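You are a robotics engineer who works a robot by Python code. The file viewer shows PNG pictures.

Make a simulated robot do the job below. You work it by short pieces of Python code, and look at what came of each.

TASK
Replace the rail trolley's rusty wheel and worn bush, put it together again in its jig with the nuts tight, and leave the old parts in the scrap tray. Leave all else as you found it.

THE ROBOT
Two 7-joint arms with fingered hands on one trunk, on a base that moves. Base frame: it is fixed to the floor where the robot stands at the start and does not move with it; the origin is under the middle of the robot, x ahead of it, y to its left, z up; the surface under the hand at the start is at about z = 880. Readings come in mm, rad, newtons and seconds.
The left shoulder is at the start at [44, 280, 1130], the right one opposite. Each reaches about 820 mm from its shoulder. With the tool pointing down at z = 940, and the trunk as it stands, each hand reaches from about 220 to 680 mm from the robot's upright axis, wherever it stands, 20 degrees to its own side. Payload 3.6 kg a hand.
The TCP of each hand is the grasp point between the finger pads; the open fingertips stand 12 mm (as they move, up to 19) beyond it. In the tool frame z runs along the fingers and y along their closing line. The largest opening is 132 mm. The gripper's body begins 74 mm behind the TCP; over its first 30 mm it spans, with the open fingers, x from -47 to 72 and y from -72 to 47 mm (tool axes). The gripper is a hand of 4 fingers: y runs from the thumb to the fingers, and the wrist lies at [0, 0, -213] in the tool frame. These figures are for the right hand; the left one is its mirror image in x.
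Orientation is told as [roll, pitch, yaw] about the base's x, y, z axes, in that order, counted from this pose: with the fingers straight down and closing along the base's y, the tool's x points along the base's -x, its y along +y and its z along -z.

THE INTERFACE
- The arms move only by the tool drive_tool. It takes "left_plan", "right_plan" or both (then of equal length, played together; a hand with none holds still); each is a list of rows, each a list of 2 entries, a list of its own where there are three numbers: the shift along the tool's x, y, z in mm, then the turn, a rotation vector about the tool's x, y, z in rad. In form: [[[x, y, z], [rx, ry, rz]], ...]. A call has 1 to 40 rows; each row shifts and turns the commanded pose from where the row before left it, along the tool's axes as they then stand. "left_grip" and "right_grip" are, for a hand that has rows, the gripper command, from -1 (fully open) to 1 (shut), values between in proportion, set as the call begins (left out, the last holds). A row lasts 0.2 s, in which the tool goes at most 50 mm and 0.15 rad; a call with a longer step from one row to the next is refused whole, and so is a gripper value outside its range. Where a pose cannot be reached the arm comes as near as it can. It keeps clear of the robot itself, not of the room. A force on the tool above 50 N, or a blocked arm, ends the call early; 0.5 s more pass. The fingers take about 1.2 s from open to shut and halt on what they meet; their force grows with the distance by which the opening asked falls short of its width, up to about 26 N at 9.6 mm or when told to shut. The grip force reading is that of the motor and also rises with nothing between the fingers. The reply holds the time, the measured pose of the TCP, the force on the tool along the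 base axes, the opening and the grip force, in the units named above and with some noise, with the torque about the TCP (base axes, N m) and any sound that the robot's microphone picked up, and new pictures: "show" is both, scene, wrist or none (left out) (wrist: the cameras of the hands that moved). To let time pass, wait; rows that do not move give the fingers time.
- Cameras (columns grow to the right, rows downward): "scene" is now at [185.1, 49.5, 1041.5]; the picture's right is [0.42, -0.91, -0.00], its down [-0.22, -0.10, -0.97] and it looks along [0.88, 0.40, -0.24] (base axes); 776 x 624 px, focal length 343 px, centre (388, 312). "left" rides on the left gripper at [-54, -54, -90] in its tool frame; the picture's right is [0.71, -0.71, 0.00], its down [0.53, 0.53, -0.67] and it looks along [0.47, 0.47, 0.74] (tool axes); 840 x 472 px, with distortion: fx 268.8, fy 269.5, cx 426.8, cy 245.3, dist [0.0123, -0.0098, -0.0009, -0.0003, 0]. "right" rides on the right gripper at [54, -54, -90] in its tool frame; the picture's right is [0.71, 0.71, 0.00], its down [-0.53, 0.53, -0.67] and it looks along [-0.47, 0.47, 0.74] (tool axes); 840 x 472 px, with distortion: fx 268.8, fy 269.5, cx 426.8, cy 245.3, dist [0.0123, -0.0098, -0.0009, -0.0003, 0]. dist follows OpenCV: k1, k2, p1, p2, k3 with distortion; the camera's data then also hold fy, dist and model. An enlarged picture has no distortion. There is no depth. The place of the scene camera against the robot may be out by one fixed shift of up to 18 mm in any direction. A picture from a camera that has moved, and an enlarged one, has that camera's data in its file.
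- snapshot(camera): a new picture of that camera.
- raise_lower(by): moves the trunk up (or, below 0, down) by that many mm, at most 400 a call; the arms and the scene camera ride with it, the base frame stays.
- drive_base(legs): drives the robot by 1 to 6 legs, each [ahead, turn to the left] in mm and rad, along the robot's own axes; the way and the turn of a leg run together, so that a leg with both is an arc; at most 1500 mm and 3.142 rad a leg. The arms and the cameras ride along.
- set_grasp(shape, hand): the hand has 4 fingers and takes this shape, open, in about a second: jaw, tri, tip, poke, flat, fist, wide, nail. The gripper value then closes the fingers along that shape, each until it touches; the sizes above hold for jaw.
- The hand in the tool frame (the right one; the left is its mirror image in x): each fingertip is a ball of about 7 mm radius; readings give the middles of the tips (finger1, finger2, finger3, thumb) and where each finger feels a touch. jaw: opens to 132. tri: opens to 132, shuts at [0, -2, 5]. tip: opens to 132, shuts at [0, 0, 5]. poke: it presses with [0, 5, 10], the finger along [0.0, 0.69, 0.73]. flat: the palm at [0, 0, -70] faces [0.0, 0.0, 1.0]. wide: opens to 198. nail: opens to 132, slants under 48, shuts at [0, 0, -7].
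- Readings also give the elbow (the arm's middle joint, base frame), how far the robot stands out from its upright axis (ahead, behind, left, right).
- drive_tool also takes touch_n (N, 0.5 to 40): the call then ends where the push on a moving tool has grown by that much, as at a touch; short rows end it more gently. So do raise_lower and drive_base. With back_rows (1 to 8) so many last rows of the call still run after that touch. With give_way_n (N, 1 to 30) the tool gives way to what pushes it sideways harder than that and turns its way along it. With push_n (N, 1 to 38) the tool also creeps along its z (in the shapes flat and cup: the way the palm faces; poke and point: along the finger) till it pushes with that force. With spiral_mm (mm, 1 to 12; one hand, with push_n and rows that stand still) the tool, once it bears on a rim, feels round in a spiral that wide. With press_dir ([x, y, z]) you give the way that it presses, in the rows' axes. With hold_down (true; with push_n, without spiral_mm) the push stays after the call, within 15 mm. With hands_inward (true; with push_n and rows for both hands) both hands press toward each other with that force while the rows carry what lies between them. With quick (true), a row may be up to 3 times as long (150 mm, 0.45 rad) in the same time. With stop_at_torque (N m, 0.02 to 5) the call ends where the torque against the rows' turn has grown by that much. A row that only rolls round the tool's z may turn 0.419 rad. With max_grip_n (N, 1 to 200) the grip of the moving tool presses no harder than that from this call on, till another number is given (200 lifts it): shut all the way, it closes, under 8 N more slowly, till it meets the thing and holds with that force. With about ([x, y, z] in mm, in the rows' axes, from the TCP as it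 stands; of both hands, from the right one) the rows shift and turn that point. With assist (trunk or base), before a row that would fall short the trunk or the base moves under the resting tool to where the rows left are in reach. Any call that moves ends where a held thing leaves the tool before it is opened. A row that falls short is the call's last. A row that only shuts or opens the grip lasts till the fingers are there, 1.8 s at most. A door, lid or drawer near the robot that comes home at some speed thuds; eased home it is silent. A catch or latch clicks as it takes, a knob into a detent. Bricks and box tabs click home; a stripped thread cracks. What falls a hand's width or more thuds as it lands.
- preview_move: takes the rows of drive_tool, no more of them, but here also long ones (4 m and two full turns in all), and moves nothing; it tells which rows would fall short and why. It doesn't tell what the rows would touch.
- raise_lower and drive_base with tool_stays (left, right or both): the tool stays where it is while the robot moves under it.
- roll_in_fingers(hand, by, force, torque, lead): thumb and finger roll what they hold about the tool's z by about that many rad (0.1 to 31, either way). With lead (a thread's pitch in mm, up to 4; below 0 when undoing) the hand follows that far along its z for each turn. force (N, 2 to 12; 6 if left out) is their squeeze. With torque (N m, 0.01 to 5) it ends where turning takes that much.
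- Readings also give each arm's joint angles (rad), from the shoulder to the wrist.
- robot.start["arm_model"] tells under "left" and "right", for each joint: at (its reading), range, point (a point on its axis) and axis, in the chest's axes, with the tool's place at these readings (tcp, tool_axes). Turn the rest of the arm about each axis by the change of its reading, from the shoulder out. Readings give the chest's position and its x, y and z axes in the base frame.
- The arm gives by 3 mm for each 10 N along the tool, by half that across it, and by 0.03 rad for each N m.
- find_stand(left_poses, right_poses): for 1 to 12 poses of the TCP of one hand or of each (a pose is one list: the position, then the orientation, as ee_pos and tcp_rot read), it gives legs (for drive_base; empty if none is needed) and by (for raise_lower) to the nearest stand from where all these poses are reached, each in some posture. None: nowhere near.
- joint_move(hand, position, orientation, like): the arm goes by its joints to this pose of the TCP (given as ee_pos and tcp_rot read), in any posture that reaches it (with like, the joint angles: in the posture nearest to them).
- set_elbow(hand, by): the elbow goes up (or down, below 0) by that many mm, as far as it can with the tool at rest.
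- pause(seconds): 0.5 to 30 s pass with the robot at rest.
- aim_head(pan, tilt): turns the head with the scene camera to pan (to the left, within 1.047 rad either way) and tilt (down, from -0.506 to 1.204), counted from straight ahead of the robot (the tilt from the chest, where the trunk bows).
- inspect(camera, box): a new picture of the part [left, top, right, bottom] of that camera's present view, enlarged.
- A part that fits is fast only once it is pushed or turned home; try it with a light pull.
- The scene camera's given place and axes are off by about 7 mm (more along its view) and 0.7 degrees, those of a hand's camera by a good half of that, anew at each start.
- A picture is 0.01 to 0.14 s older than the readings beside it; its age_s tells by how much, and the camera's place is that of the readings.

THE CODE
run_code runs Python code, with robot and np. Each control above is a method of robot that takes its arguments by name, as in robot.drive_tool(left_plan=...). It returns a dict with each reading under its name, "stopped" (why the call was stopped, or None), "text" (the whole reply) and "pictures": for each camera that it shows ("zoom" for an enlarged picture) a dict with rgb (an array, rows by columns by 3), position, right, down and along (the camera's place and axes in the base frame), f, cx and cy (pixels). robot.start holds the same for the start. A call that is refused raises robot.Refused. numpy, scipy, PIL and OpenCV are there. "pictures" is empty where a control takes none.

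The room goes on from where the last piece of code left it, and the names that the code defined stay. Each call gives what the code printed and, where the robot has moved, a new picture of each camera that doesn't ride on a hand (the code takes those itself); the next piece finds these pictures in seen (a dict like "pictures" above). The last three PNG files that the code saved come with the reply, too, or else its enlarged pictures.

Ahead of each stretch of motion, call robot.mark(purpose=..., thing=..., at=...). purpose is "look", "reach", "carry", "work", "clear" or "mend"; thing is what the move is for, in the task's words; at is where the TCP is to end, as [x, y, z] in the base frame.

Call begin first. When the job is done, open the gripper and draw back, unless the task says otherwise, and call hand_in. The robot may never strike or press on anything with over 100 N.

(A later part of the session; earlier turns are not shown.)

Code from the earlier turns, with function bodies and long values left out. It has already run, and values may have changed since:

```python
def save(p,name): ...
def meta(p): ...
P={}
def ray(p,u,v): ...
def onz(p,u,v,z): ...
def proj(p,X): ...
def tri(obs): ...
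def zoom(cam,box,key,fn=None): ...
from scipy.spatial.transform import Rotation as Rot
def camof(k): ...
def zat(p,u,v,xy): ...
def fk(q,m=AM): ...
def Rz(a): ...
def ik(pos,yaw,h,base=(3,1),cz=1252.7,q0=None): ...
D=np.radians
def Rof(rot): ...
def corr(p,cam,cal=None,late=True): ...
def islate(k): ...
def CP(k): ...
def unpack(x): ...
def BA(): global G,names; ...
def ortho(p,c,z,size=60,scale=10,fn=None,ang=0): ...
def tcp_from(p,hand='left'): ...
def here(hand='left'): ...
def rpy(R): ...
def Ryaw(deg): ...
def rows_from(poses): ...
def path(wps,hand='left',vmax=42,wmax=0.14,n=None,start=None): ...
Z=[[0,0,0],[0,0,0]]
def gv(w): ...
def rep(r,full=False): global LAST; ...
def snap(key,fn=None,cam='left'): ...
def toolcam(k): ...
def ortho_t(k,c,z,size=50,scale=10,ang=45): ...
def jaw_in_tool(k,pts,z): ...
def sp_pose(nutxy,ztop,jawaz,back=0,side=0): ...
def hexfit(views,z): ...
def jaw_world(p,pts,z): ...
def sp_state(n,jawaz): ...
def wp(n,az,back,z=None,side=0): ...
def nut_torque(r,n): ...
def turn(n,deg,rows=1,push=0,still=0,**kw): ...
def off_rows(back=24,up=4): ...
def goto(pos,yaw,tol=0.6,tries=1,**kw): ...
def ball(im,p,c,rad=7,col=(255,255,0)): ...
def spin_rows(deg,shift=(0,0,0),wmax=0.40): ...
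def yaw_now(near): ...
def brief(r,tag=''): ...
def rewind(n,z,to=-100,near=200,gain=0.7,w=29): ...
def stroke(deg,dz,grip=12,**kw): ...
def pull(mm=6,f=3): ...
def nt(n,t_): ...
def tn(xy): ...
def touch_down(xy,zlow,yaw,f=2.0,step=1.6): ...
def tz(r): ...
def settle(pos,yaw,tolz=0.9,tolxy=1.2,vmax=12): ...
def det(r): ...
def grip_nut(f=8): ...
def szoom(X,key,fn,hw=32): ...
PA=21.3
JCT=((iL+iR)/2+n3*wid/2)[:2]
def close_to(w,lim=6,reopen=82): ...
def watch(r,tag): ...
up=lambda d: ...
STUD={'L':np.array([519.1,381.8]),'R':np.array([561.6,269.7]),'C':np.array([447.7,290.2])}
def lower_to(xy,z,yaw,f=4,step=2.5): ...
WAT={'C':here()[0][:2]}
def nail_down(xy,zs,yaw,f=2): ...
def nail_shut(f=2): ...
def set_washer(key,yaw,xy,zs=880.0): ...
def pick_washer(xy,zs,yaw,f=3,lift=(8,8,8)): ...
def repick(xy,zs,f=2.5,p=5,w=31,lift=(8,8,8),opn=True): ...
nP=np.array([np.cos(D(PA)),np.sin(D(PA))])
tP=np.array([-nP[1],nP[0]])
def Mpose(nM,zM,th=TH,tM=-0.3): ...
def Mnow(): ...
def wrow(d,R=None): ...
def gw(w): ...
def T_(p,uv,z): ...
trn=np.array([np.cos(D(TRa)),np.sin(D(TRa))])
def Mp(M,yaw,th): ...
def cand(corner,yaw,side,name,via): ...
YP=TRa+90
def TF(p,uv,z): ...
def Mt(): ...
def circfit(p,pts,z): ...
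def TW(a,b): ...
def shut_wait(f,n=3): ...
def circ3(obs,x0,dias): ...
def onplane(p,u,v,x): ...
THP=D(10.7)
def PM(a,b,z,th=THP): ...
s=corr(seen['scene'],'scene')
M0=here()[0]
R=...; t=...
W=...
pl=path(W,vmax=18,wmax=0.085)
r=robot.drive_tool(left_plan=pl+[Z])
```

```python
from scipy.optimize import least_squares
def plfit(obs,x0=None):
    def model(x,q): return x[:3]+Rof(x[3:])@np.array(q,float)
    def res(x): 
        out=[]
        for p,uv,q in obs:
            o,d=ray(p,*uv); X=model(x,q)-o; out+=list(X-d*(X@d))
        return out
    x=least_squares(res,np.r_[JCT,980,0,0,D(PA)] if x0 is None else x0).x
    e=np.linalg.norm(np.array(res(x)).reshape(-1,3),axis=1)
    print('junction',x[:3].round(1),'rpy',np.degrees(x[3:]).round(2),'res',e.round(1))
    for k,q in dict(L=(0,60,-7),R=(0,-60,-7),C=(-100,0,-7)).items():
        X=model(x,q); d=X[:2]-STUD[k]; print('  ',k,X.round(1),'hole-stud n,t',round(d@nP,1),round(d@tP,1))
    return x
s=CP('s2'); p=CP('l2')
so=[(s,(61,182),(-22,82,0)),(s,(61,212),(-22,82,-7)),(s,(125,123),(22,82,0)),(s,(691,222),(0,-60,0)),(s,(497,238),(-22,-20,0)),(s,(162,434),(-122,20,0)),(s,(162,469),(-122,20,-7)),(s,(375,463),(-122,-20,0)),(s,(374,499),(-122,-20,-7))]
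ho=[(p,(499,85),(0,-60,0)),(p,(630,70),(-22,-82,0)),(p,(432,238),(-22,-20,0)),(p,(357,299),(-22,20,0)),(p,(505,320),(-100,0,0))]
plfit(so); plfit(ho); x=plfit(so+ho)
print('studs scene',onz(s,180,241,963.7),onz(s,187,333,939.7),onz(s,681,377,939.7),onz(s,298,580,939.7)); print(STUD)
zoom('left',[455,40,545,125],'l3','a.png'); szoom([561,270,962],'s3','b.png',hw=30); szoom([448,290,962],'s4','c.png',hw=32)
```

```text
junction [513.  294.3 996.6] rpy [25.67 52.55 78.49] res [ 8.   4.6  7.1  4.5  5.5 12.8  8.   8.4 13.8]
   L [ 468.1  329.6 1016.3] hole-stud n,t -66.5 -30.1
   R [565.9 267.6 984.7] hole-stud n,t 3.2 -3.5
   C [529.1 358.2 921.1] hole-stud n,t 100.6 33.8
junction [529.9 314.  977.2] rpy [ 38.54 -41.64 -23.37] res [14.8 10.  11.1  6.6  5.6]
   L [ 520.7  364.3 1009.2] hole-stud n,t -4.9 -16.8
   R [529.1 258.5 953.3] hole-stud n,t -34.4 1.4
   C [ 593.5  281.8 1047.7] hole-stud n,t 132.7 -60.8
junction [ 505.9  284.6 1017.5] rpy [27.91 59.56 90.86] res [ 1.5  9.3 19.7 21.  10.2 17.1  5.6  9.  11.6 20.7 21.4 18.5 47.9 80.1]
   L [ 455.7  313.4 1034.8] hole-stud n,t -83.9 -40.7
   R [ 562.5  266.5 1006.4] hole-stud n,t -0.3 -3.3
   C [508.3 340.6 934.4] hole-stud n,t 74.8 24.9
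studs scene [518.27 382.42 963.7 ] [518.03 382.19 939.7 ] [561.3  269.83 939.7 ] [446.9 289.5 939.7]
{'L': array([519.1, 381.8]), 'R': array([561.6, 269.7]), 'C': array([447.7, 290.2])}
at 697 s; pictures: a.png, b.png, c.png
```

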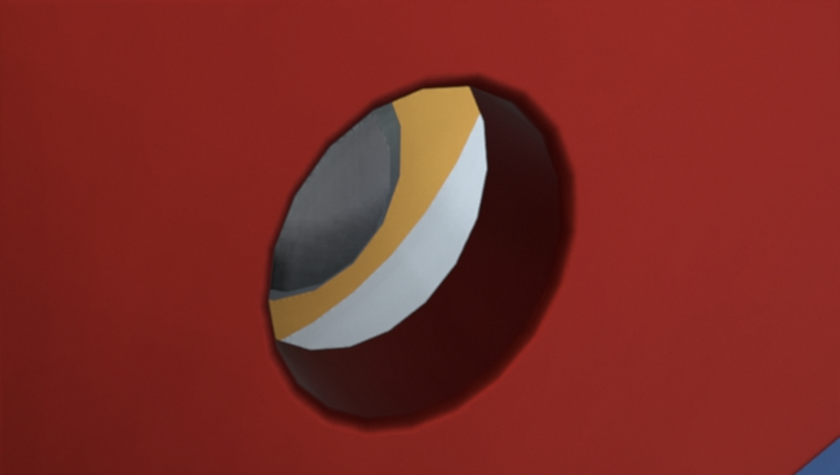

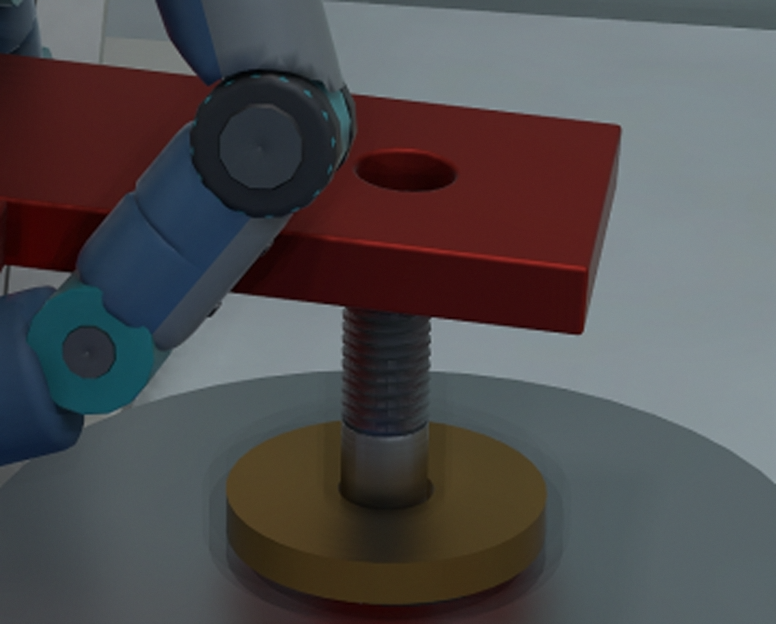

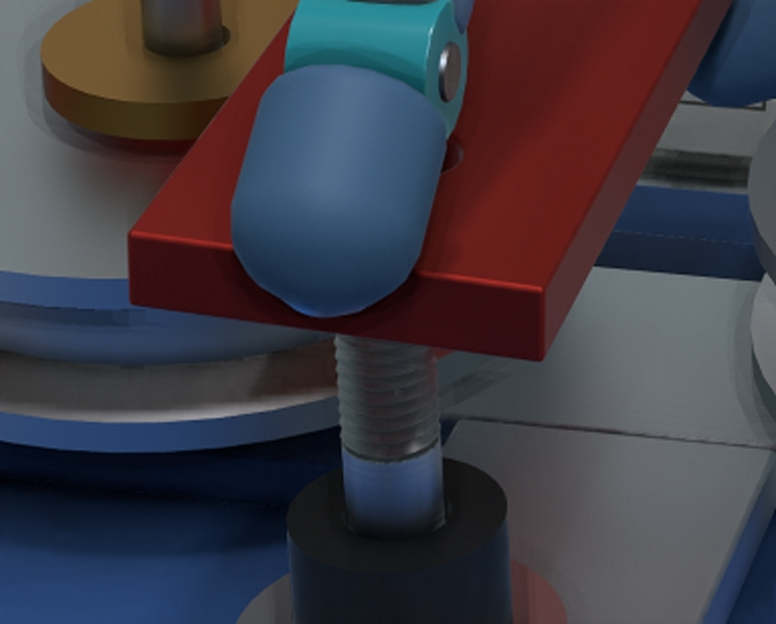

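```python
def plfit(obs,x0=None,studs=None):
    studs=studs or STUD
    def model(x,q): return x[:3]+Rot.from_euler('xyz',x[3:]).as_matrix()@np.array(q,float)
    def res(x): 
        out=[]
        for p,uv,q in obs:
            o,d=ray(p,*uv); X=model(x,q)-o; out+=list(X-d*(X@d))
        return out
    x=least_squares(res,np.r_[JCT,980,0,0,D(PA)] if x0 is None else x0).x
    e=np.linalg.norm(np.array(res(x)).reshape(-1,3),axis=1)
    print('junction',x[:3].round(1),'rpy',np.degrees(x[3:]).round(2),'res',e.round(1))
    for k,q in dict(L=(0,60,-7),R=(0,-60,-7),C=(-100,0,-7)).items():
        X=model(x,q); d=X[:2]-studs[k]; print('  ',k,X.round(1),'hole-stud n,t',round(d@nP,1),round(d@tP,1))
    return x
s3=CP('s3'); s4=CP('s4'); p3=CP('l3')
so2=so+[(s3,(585,267),(-22,-82,0)),(s3,(582,333),(-22,-82,-7)),(s3,(621,126),(22,-82,0)),(s3,(406,171),(0,-60,0))]
SS={'L':np.array([518.2,382.3]),'R':onz(s3,386,490,939.7)[:2],'C':onz(s4,397,515,939.7)[:2]}; print(SS)
plfit(so2,studs=SS); plfit(ho); x=plfit(so2+ho,studs=SS)
print('R hole hand', onz(p3,421,254,x[2]), 'stud top edge', circfit(p3,[(391,150),(383,205),(352,258),(300,287)],963.7))
```

```text
{'L': array([518.2, 382.3]), 'R': array([561.64, 269.98]), 'C': array([447.13, 289.48])}
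junction [543.6 326.4 979.9] rpy [ 3.04 -0.44 22.09] res [1.2 0.7 1.5 0.2 0.3 0.2 0.4 0.2 0.5 1.  0.5 1.  0.2]
   L [521.  382.2 976.1] hole-stud n,t 2.5 -1.1
   R [566.1 271.2 969.7] hole-stud n,t 4.6 -0.4
   C [450.9 289.1 972.1] hole-stud n,t 3.3 -1.7
junction [542.7 326.5 980.4] rpy [ 4.14 -0.51 21.27] res [0.9 0.7 0.  0.4 0.1]
   L [520.8 382.7 977.7] hole-stud n,t 1.9 0.2
   R [564.3 271.2 969.1] hole-stud n,t 3.1 0.4
   C [449.4 290.7 972.5] hole-stud n,t 1.7 -0.1
junction [543.1 326.3 980.2] rpy [ 3.01 -0.44 21.99] res [1.3 0.8 1.4 0.4 0.3 0.7 0.7 0.3 0.5 0.9 0.5 1.1 0.4 1.5 1.1 0.4 0.8 1.4]
   L [520.6 382.2 976.3] hole-stud n,t 2.2 -1.0
   R [565.5 271.1 970. ] hole-stud n,t 4.0 -0.3
   C [450.3 289.2 972.4] hole-stud n,t 2.9 -1.4
R hole hand [565.23 271.29 980.19] stud top edge (array([562.2, 272.1]), np.float64(8.1), array([ 0., -0.,  0., -0.]))
at 697 s; pictures: none, as the robot has not moved
```

```python
szoom([515,385,968],'s5','a.png',hw=26); zoom('left',[330,215,530,360],'l4','b.png'); zoom('left',[560,0,680,110],'l5','c.png')
```

```text
at 697 s; pictures: a.png, b.png, c.png
```

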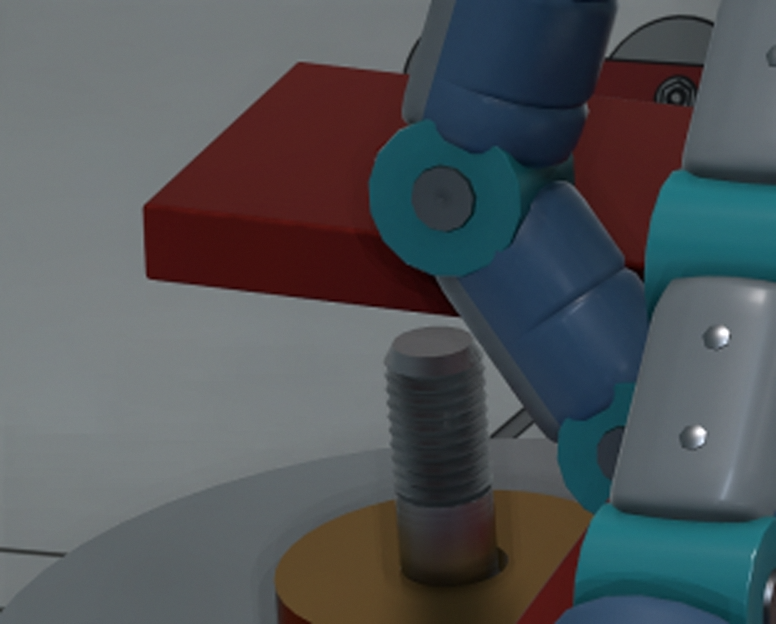

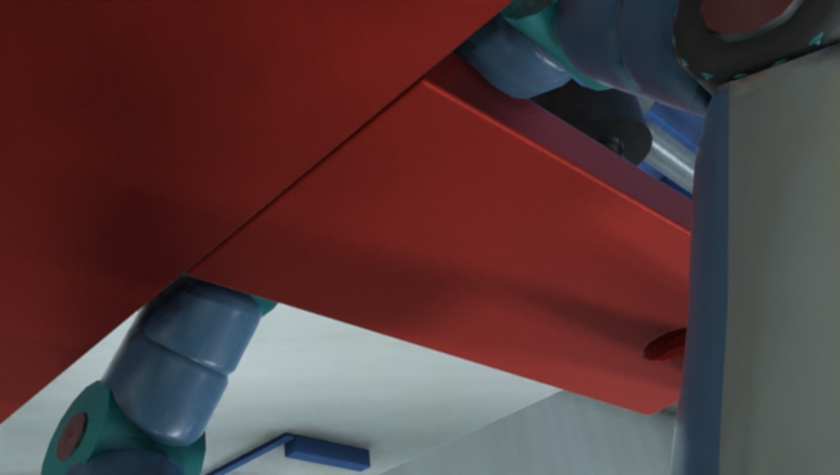

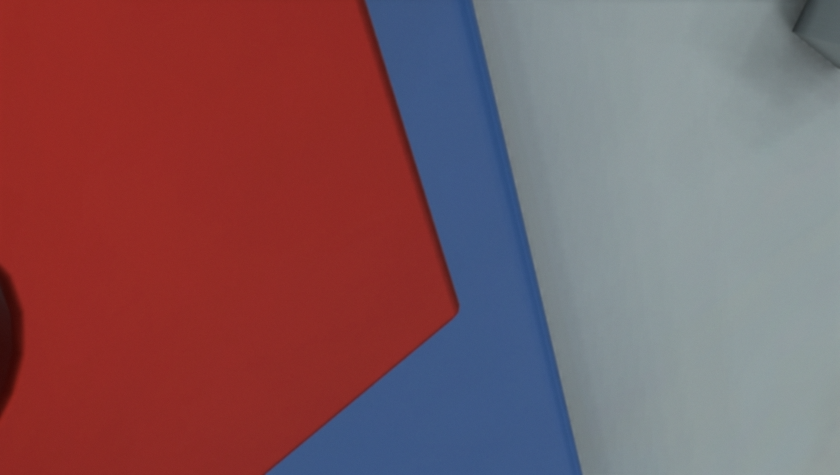

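```python
s5=CP('s5'); p4=CP('l4'); p5=CP('l5')
def OBS(a,b,c,w,h):
    so=[(s5,(144,206),(-a,b,0)),(s5,(147,277),(-a,b,-h)),(s5,(299,62),(a,b,0)),(s3,(585,267),(-a,-b,0)),(s3,(582,334),(-a,-b,-h)),(s3,(621,126),(a,-b,0)),(s3,(406,171),(0,-60,0)),
        (s4,(129,232),(-c,w,0)),(s4,(130,302),(-c,w,-h)),(s4,(543,287),(-c,-w,0)),(s4,(542,361),(-c,-w,-h)),(s,(497,238),(-a,-w,0))]
    ho=[(p3,(421,254),(0,-60,0)),(p5,(461,312),(-a,-b,0)),(p4,(423,79),(-a,-w,0)),(p4,(187,271),(-a,w,0)),(p4,(652,415),(-c,w,0))]
    return so,ho
def resd(x):
    so,ho=OBS(*x[6:11]); out=[]
    for k,(p,uv,q) in enumerate(so+ho):
        o,d=ray(p,*uv); X=x[:3]+Rot.from_euler('xyz',x[3:6]).as_matrix()@np.array(q,float)-o-(x[11:14] if k>=len(so) else 0); out+=list(X-d*(X@d))
    return out+list(0.3*x[11:14])
xx=least_squares(resd,np.r_[x,22,82,122,20,7,0,0,0]).x; print(xx.round(3)); DIM=xx[6:11]
so,ho=OBS(*DIM); SS['L']=0.5*(onz(s5,431,343,963.7)[:2]+onz(s5,449,566,939.7)[:2]); print(SS)
plfit(so,studs=SS); plfit(ho); plfit(so+ho,studs=SS)
```

```text
[541.58 325.09 980.73   0.05  -0.     0.39  20.07  81.63 122.02  19.69
   7.41   0.68  -0.93   0.62]
{'L': array([518.05, 381.85]), 'R': array([561.64, 269.98]), 'C': array([447.13, 289.48])}
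junction [541.5 325.  980.8] rpy [ 3.06 -0.21 22.16] res [0.1 0.1 0.1 0.4 0.1 0.1 0.1 0.  0.1 0.1 0.2 0.4]
   L [518.8 380.8 977. ] hole-stud n,t 0.3 -1.2
   R [564.  269.9 970.6] hole-stud n,t 2.1 -0.9
   C [448.7 287.6 973.4] hole-stud n,t 0.8 -2.3
junction [540.8 326.1 980.1] rpy [ 3.13 -0.31 22.21] res [0.1 0.1 0.2 0.1 0. ]
   L [518.  381.9 976.4] hole-stud n,t -1.0 0.5
   R [563.4 271.  969.9] hole-stud n,t 2.1 0.5
   C [448.1 288.6 972.6] hole-stud n,t -0.2 -1.6
junction [541.8 325.5 980.6] rpy [ 3.06 -0.3  22.15] res [0.2 0.2 0.1 0.3 0.5 0.4 0.2 0.2 0.1 0.3 0.3 0.5 0.8 1.1 0.6 0.1 0.4]
   L [519.1 381.4 976.8] hole-stud n,t 0.8 -0.8
   R [564.3 270.4 970.4] hole-stud n,t 2.6 -0.6
   C [449.1 288.2 973.1] hole-stud n,t 1.3 -1.9
at 697 s; pictures: none, as the robot has not moved
```

```python
def move_about(J,rv,sh,n):
    t,R=here(); J=np.array(J,float); Ps=[]
    for k in np.linspace(0,1,n+1):
        Rd=Rot.from_rotvec(np.array(rv)*k).as_matrix(); Ps.append((J+Rd@(t-J)+np.array(sh)*k,Rd@R))
    return rows_from(Ps),Ps[-1]
rv=np.r_[nP*D(-2.5),D(-1.0)]
rows,(te,Re)=move_about([541.5,325.3,977],rv,np.r_[-1.2*nP+0.45*tP,-7.0],5)
r=robot.drive_tool(left_plan=rows+[Z],touch_n=2); watch(r,'low'); print(Mnow())
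szoom([515,385,968],'s5','a.png',hw=26); szoom([561,270,962],'s3','b.png',hw=30); zoom('left',[455,40,545,125],'l3','c.png'); szoom([448,290,962],'s4',None,hw=32)
```

```text
low t 697.9 ee [507.3, 311.2, 951.3] cam [507.52 310.29 951.81] F [-0.6, 0.2, -6.2] mean None w 9.9 gf 0.4 
    tips [[-92.3, -0.2, -5.7], [-0.4, 12.7, -6.4], [94.5, 0.3, -7.0], [0.3, -12.9, -4.5]] touch [None, [1.6, 22.8, -14.1], [88.8, 0.2, -3.7], [0.6, -16.8, -12.2]]
(array([-35.8,  -2.3, 958.2]), array([-2.7, 10.8, 20.2]))
at 698 s; pictures: scene, a.png, b.png, c.png
```

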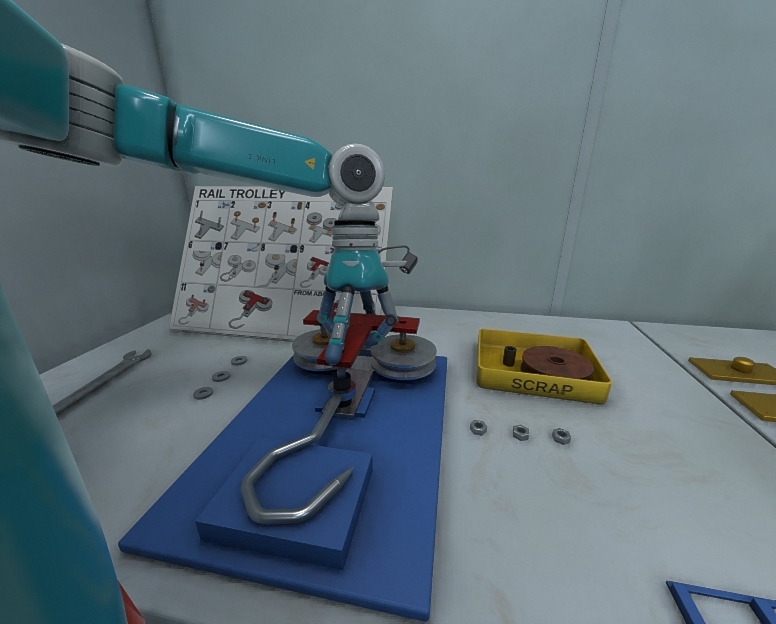

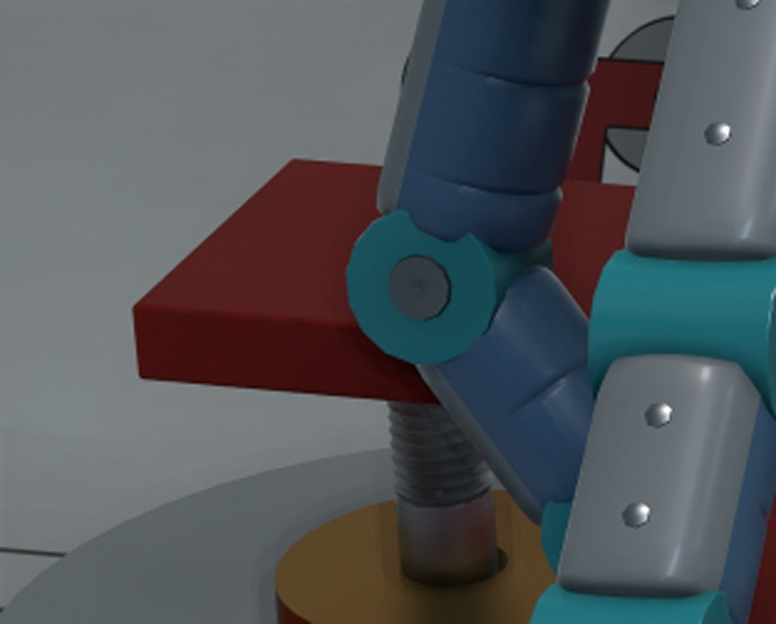

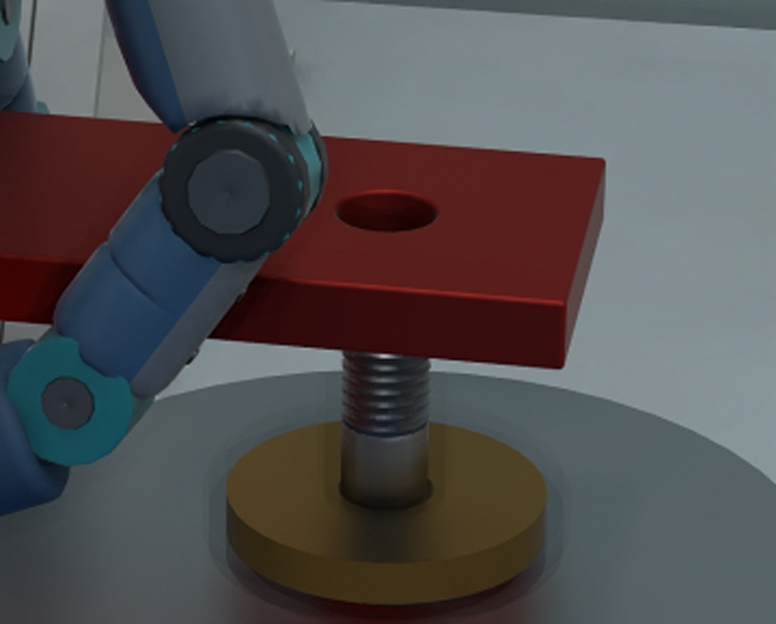

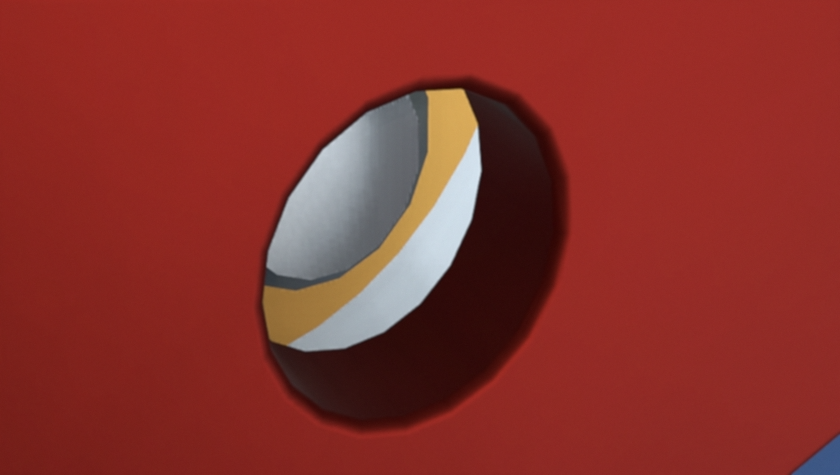

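```python
s5=CP('s5'); s3=CP('s3'); p3=CP('l3'); save(P['s4'],'a.png')
a,b,c,w,h=DIM
so=[(s5,(134,306),(-a,b,0)),(s5,(139,378),(-a,b,-h)),(s5,(293,158),(a,b,0)),(s3,(567,302),(-a,-b,0)),(s3,(564,369),(-a,-b,-h)),(s3,(605,158),(a,-b,0)),(s3,(387,210.5),(0,-60,0))]
x=plfit(so,studs=SS)
print('R hole hand',onz(p3,415,256,x[2]-0.5),'stud',circfit(p3,[(418,130),(408,195),(378,245),(330,274),(285,277)],963.7))
```

```text
junction [540.2 326.5 973.8] rpy [ 0.5   0.06 21.59] res [0.1 0.1 0.  0.1 0.2 0.1 0.2]
   L [518.1 382.3 967.3] hole-stud n,t 0.2 0.4
   R [562.2 270.7 966.3] hole-stud n,t 0.8 0.5
   C [447.2 289.7 966.9] hole-stud n,t 0.1 0.2
R hole hand [561.52 270.62 973.27] stud (array([561.8, 271. ]), np.float64(7.9), array([ 0., -0.,  0., -0.,  0.]))
at 698 s; pictures: a.png
```

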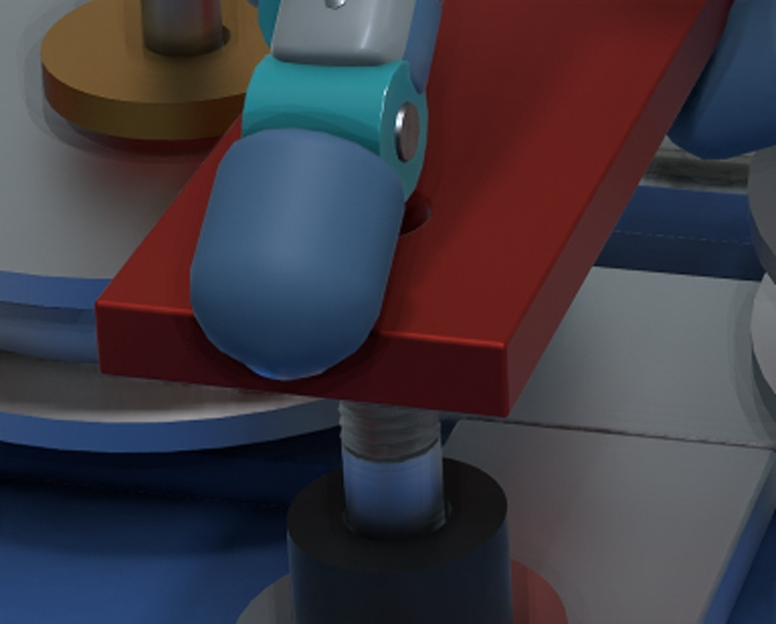

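```python
t,R=here()
r=robot.drive_tool(left_plan=[wrow(np.r_[-0.1*nP-0.1*tP,-1.5],R)]*3+[wrow([0,0,-2],R)]*4,touch_n=3); watch(r,'low'); print(Mnow())
szoom([510,315,955],'s2','a.png',hw=70); zoom('left',[455,40,545,125],'l3','b.png')
```

```text
low t 699.8 ee [508.0, 310.0, 938.9] cam [508.03 310.38 939.69] F [-1.0, 0.8, -6.2] mean None w 9.9 gf 0.9 
    tips [[-92.3, -0.2, -5.7], [-0.4, 12.7, -6.4], [94.5, 0.3, -7.0], [0.3, -12.9, -4.5]] touch [None, [0.6, 22.6, -13.5], [89.0, -0.3, -4.0], [1.5, -16.5, -12.0]]
(array([-35.3,  -2.4, 946.1]), array([-2.6, 10.7, 20.3]))
at 700 s; pictures: scene, a.png, b.png
```

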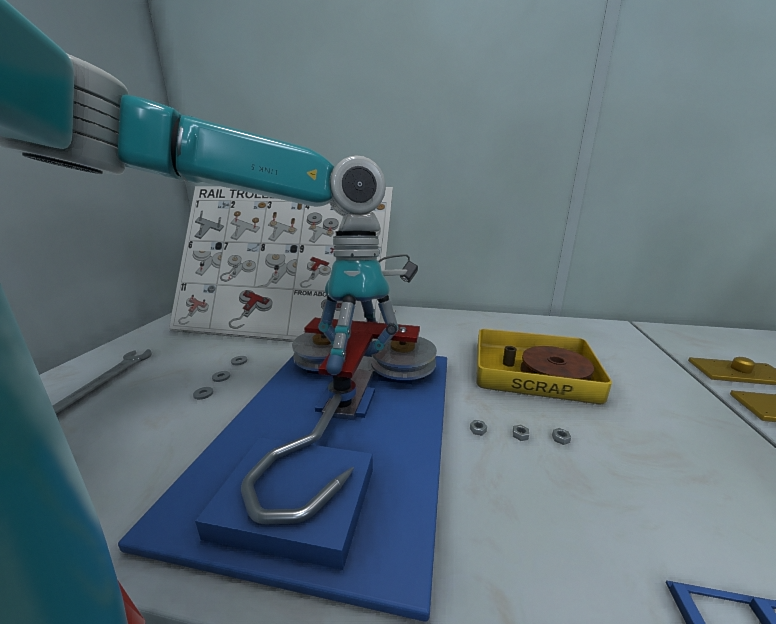

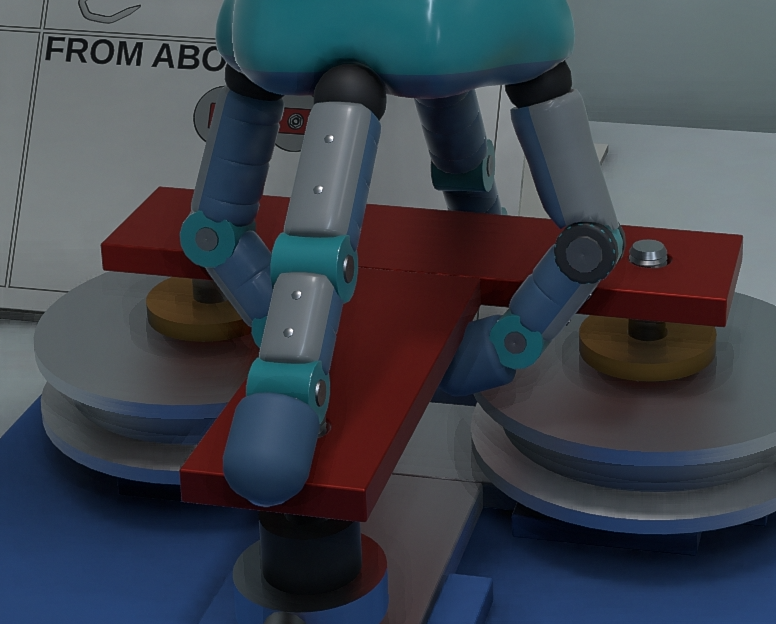

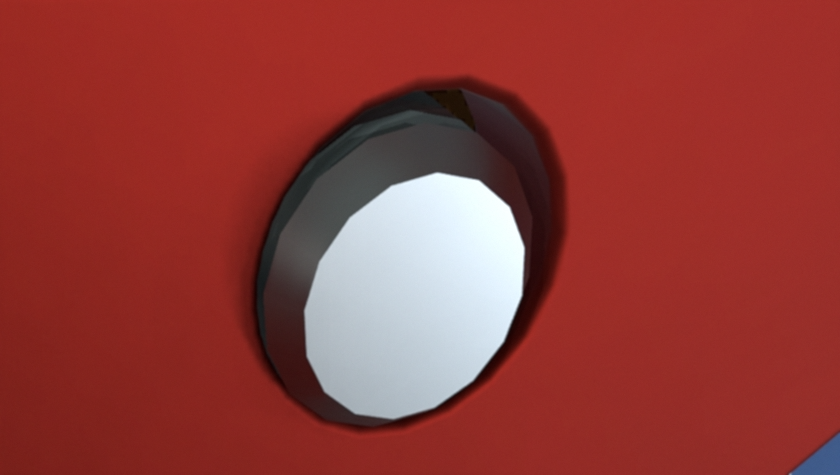

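```python
t,R=here()
r=robot.drive_tool(left_plan=[wrow([0,0,-2],R)]*4,touch_n=3); watch(r,'low'); print(Mnow())
r=robot.drive_tool(left_plan=[Z],left_grip=gv(30)); watch(r,'open1')
r=robot.drive_tool(left_plan=[Z],left_grip=gv(47)); watch(r,'open2'); print(Mnow())
szoom([510,315,950],'s2','a.png',hw=70); snap('l2','b.png')
```

```text
low t 700.9 ee [507.3, 311.7, 931.6] cam [508.39 310.65 932.03] F [0.9, 0.8, -6.0] mean None w 9.9 gf 0.7 
    tips [[-92.3, -0.2, -5.7], [-0.4, 12.7, -6.4], [94.5, 0.3, -7.0], [0.3, -12.9, -4.5]] touch [None, [0.9, 22.8, -14.2], [89.1, 0.8, -3.9], [0.7, -17.1, -11.2]]
(array([-34.9,  -2.3, 938.4]), array([-2.6, 10.8, 20.3]))
open1 t 703.0 ee [508.2, 309.8, 930.2] cam [507.93 310.67 932.03] F [2.9, -1.6, 1.1] mean [0.56, -0.55, -3.11] w 28.6 gf 2.1 
    tips [[-89.9, 0.3, -4.6], [0.2, 21.5, -5.3], [89.0, 0.0, -3.6], [0.4, -21.3, -7.4]] touch [None, [1.0, 24.6, -9.3], [73.4, 0.6, -16.8], None]
open2 t 705.2 ee [506.7, 311.7, 931.8] cam [506.87 311.8  931.58] F [0.8, -0.1, 0.5] mean [0.4, -0.33, -1.24] w 48.8 gf 0.1 
    tips [[-94.2, -0.4, -7.6], [-0.2, 31.5, -6.6], [95.2, -0.4, -9.6], [0.6, -29.7, -6.6]] touch None
(array([-35.9,  -0.7, 938. ]), array([-2.6, 10.7, 20.3]))
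at 705 s; pictures: scene, a.png, b.png
```

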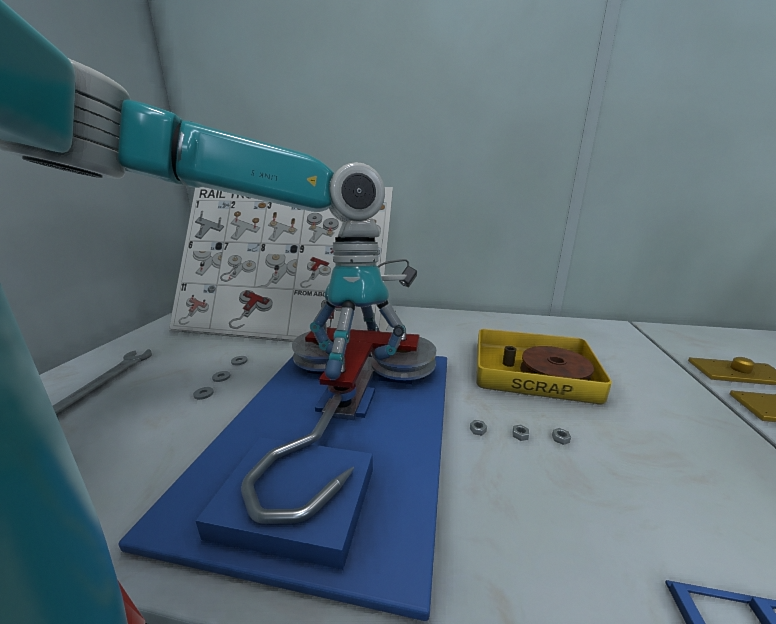

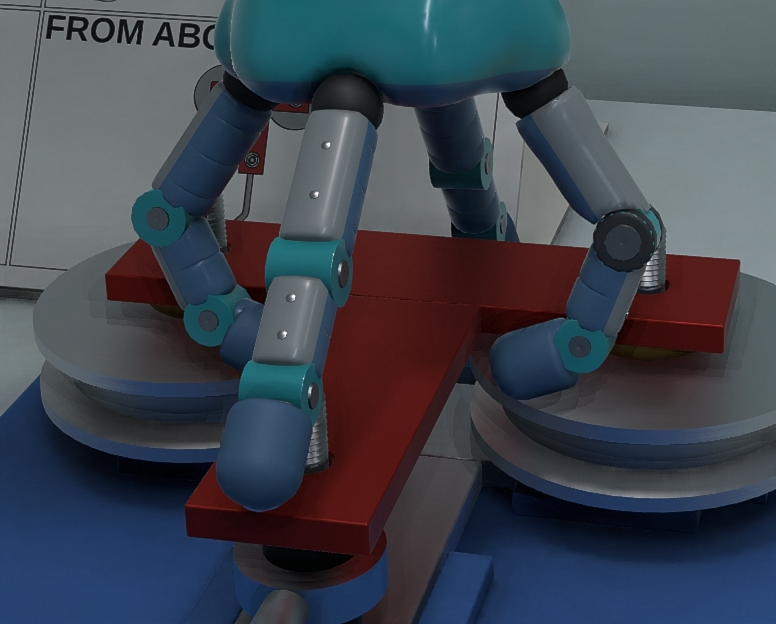

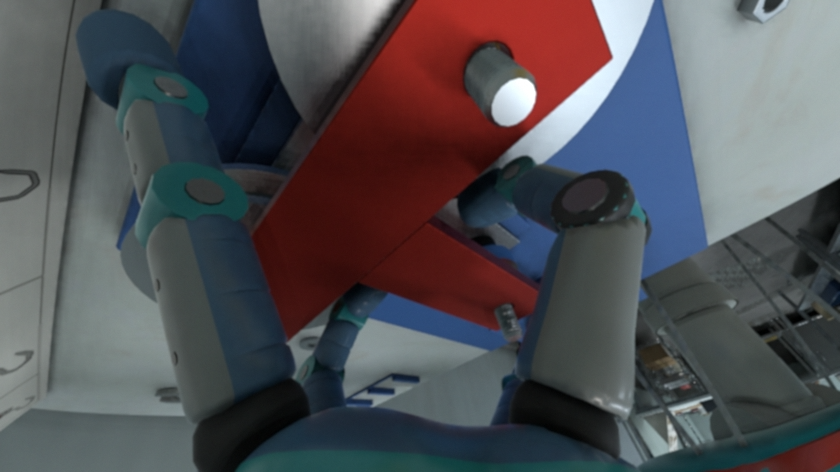

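```python
s=corr(robot.snapshot(camera='scene')['pictures']['scene'],'scene')
for z in (888,892): print([tn(onz(s,*uv,z)[:2]).round() for uv in [(307,346),(119,545),(448,358),(430,613)]])
szoom([418,504,882],'s2','a.png',hw=40)
```

```text
[array([684., 221.]), array([326., 232.]), array([686., -23.]), array([325., -19.])]
[array([676., 218.]), array([324., 228.]), array([678., -23.]), array([323., -19.])]
at 705 s; pictures: a.png
```

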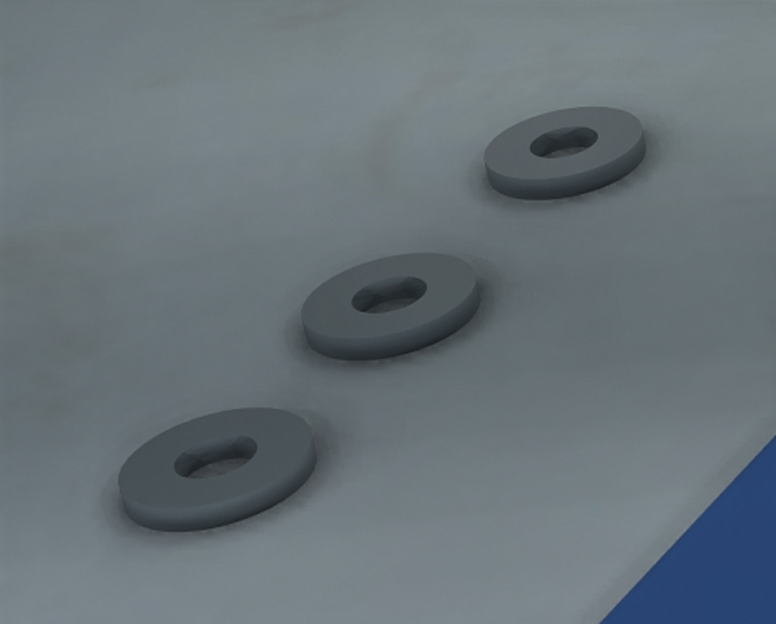

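```python
s=CP('s2')
WS={k:onz(s,*uv,884)[:2] for k,uv in dict(L=(564,142.5),R=(389,294.5),C=(216,457)).items()}; print(WS,[tn(v) for v in WS.values()],WAT)
robot.mark(purpose='clear',thing='top plate',at=[507,311,975])
t,R=here()
r=robot.drive_tool(left_plan=[wrow([0,0,d],R) for d in (4,9,13,14)]); watch(r,'up')
robot.mark(purpose='reach',thing='steel washer',at=[*WS['L'].round(0).tolist(),878])
pl=path([([503,330,992],16,0,D(6)),([478,450,985],-10),([*WS['L'],935],-23),([*WS['L'],897],-23)],vmax=38)
r=robot.drive_tool(left_plan=pl+[Z],left_grip=gv(31),max_grip_n=10); watch(r,'over')
zoom('left',[370,160,480,280],'l3','a.png'); szoom([*WS['L'],890],'s2','b.png',hw=32); szoom([510,315,950],'s3','c.png',hw=75)
```

```text
{'L': array([463.83, 524.06]), 'R': array([418.98, 505.4 ]), 'C': array([379.31, 486.71])} [array([624.73, 315.42]), array([576.16, 314.66]), array([532.39, 311.97])] {'C': array([376.85, 485.43]), 'R': array([416.81, 503.79])}
up t 706.4 ee [506.1, 311.6, 970.6] cam [506.27 309.93 970.54] F [-0.5, 0.4, 0.3] mean None w 48.8 gf 0.0 
    tips [[-94.2, -0.4, -7.6], [-0.2, 31.5, -6.6], [95.2, -0.4, -9.6], [0.6, -29.7, -6.6]] touch None
over t 708.8 ee [462.9, 525.0, 898.5] cam [464.09 524.9  897.7 ] F [1.0, 0.2, 0.2] mean None w 30.3 gf 0.0 
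    tips [[-90.1, -0.2, -6.1], [0.5, 21.9, -6.9], [92.6, 0.4, -6.2], [1.0, -21.7, -7.4]] touch None
at 709 s; pictures: scene, a.png, b.png, c.png
```

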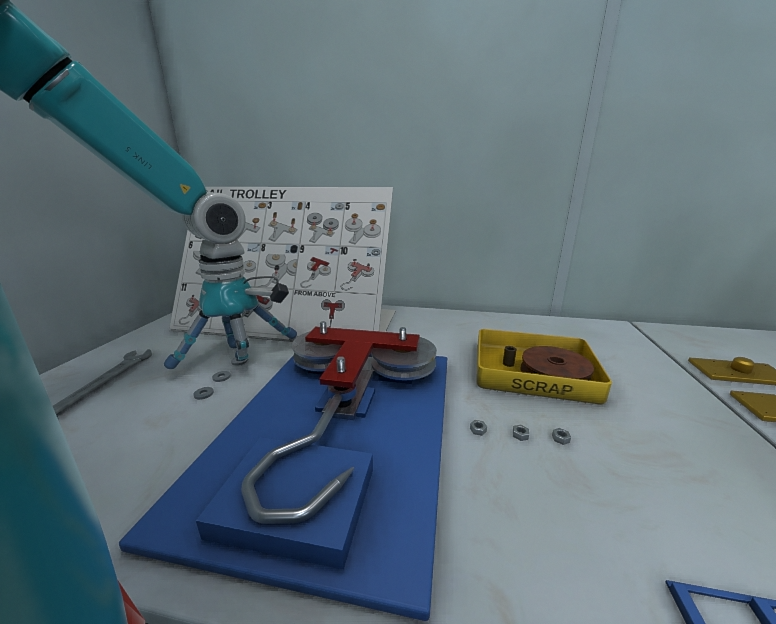

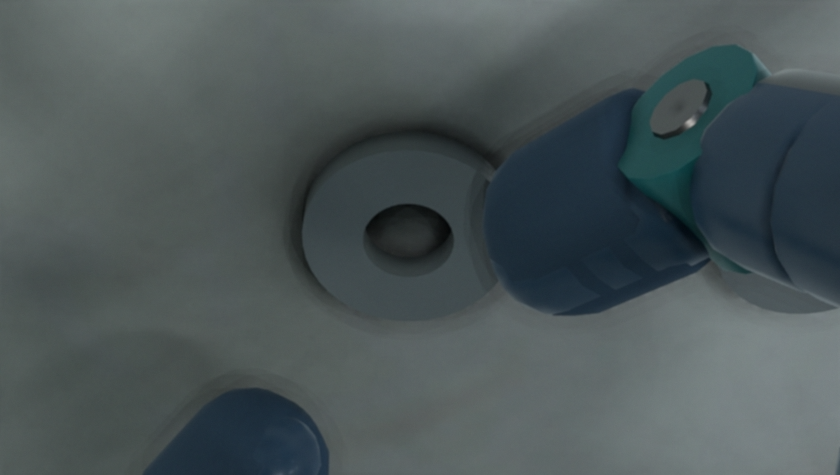

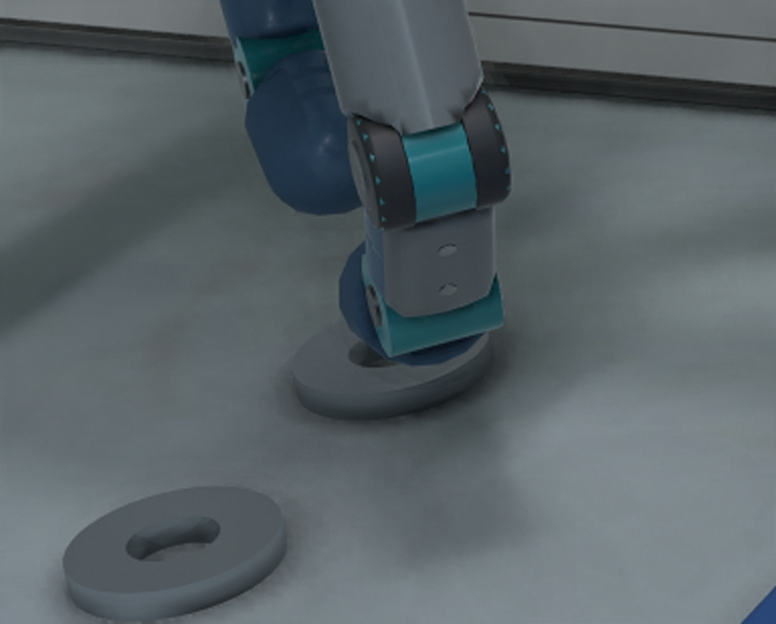

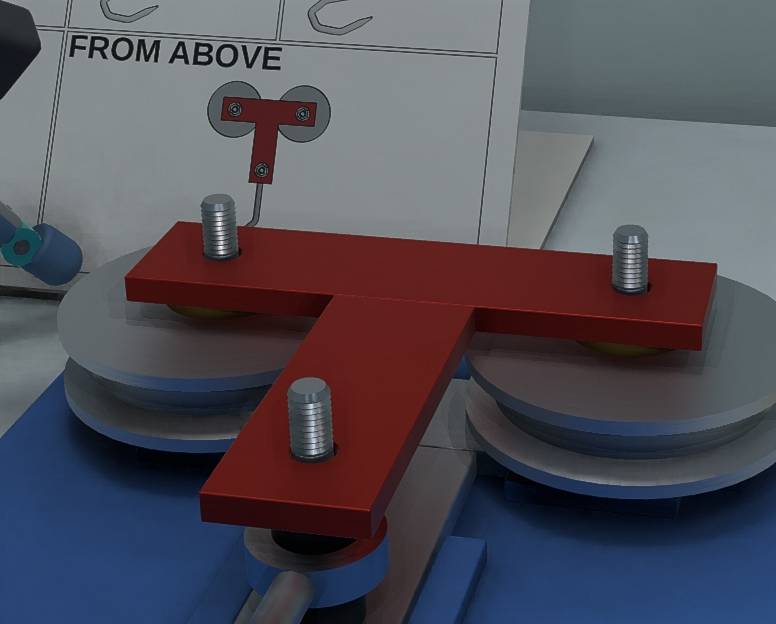

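```python
p=CP('l3'); c,dia,_=circfit(p,[(363,240),(455,240),(409,204),(409,276)],884); print(c,dia,circfit(p,[(303,235),(408,321),(330,290),(485,293),(408,148)],884))
r=robot.drive_tool(left_plan=path([([c[0],c[1],884],-23)],n=3))
r=repick(c,880,f=2.8,p=5,opn=False)
szoom([*c,895],'s2','a.png',hw=32)
```

```text
[463.  525.1] 10.8 (array([463.1, 524.9]), np.float64(25.2), array([-0. ,  0.2, -0.1, -0.1,  0.1]))
press t 711.3 ee [463.1, 523.4, 879.4] cam [463.89 523.95 877.93] F [0.0, 0.7, 7.4] mean [-0.44, 1.0, 6.03] w 31.0 gf 0.1 
    tips [[-94.6, 0.4, -7.5], [0.5, 21.9, -6.9], [95.5, 0.2, -9.1], [-0.3, -20.9, -6.6]] touch [None, [0.5, 18.7, 0.2], None, [-0.8, -20.4, -0.8]]
shut t 712.2 ee [463.4, 522.9, 879.3] cam [464.23 523.5  877.78] F [1.1, 1.5, 4.9] mean [-0.44, 0.36, 6.52] w 20.8 gf 2.9 
    tips [[-93.5, -0.2, -6.9], [-0.4, 15.7, -7.1], [95.2, -0.1, -8.1], [0.2, -15.9, -8.6]] touch [None, [-0.2, 12.4, -3.3], None, [0.2, -13.5, -3.4]]
lift t 713.2 ee [463.0, 522.6, 901.2] cam [464.38 523.11 901.85] F [-1.0, -0.2, -0.5] mean None w 20.1 gf 2.6 
    tips [[-90.9, 0.4, -4.9], [0.5, 14.6, -8.0], [87.2, -0.1, -2.2], [-0.3, -16.1, -7.1]] touch [None, [0.2, 11.3, -2.4], None, [0.1, -11.7, -2.3]]
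at 713 s; pictures: scene, b.png, c.png, a.png
```

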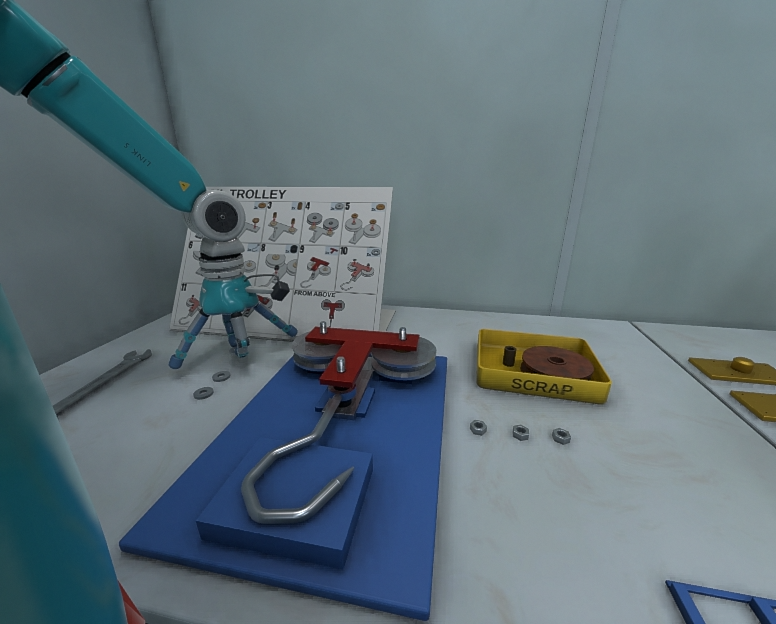

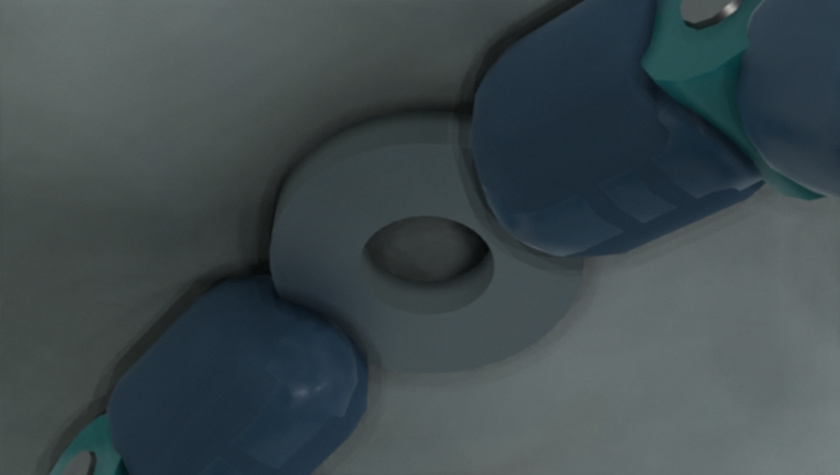

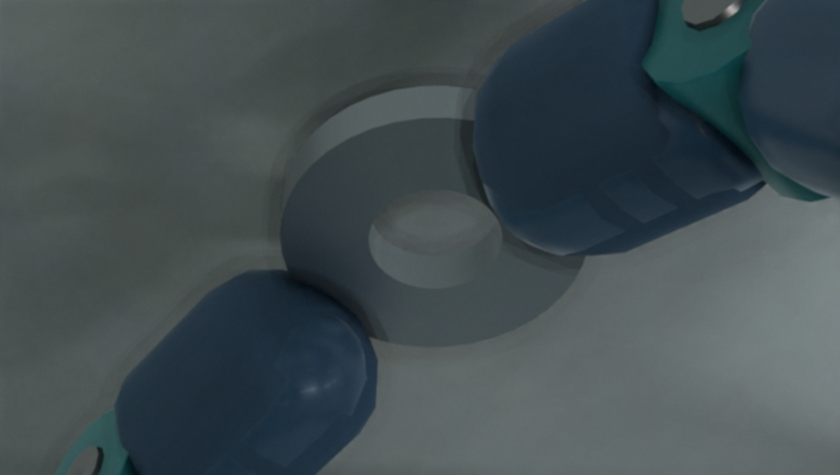

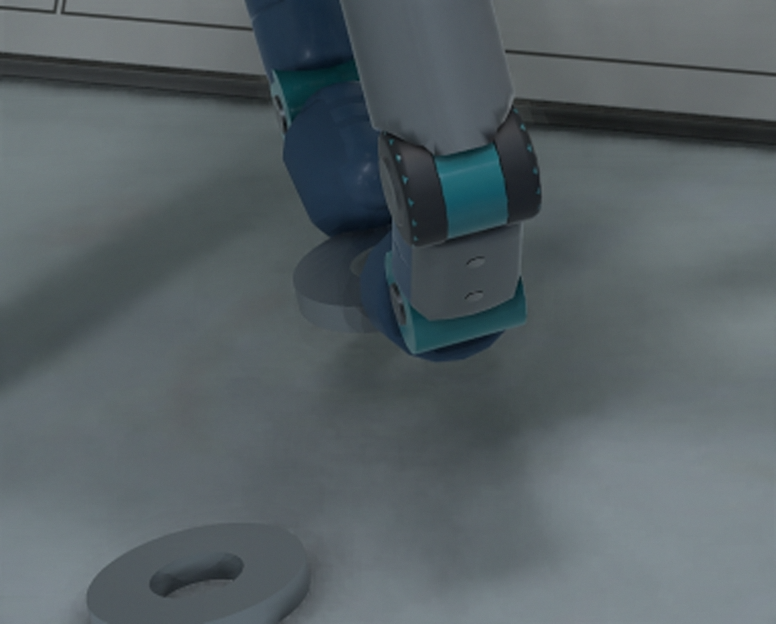

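```python
SL2=np.array([518.6,382.1])
robot.mark(purpose='carry',thing='steel washer',at=[519,382,948])
pl=path([([469,510,935],-23),([490,455,969],-23),([515,392,973],-23),([*SL2,970],-23)],vmax=20)
print(len(pl)); r=robot.drive_tool(left_plan=pl+[Z]); watch(r,'over')
zoom('left',[370,175,480,290],'l3','a.png'); szoom([*SL2,965],'s2','b.png',hw=26)
```

```text
12
over t 716.0 ee [517.3, 382.7, 968.0] cam [518.21 383.45 969.17] F [-0.2, 0.4, -0.2] mean None w 19.9 gf 2.5 
    tips [[-90.9, 0.4, -4.9], [0.5, 14.6, -8.0], [87.2, -0.1, -2.2], [-0.3, -16.1, -7.1]] touch [None, [0.6, 11.0, -2.1], None, [0.7, -11.7, -0.9]]
at 716 s; pictures: scene, a.png, b.png
```

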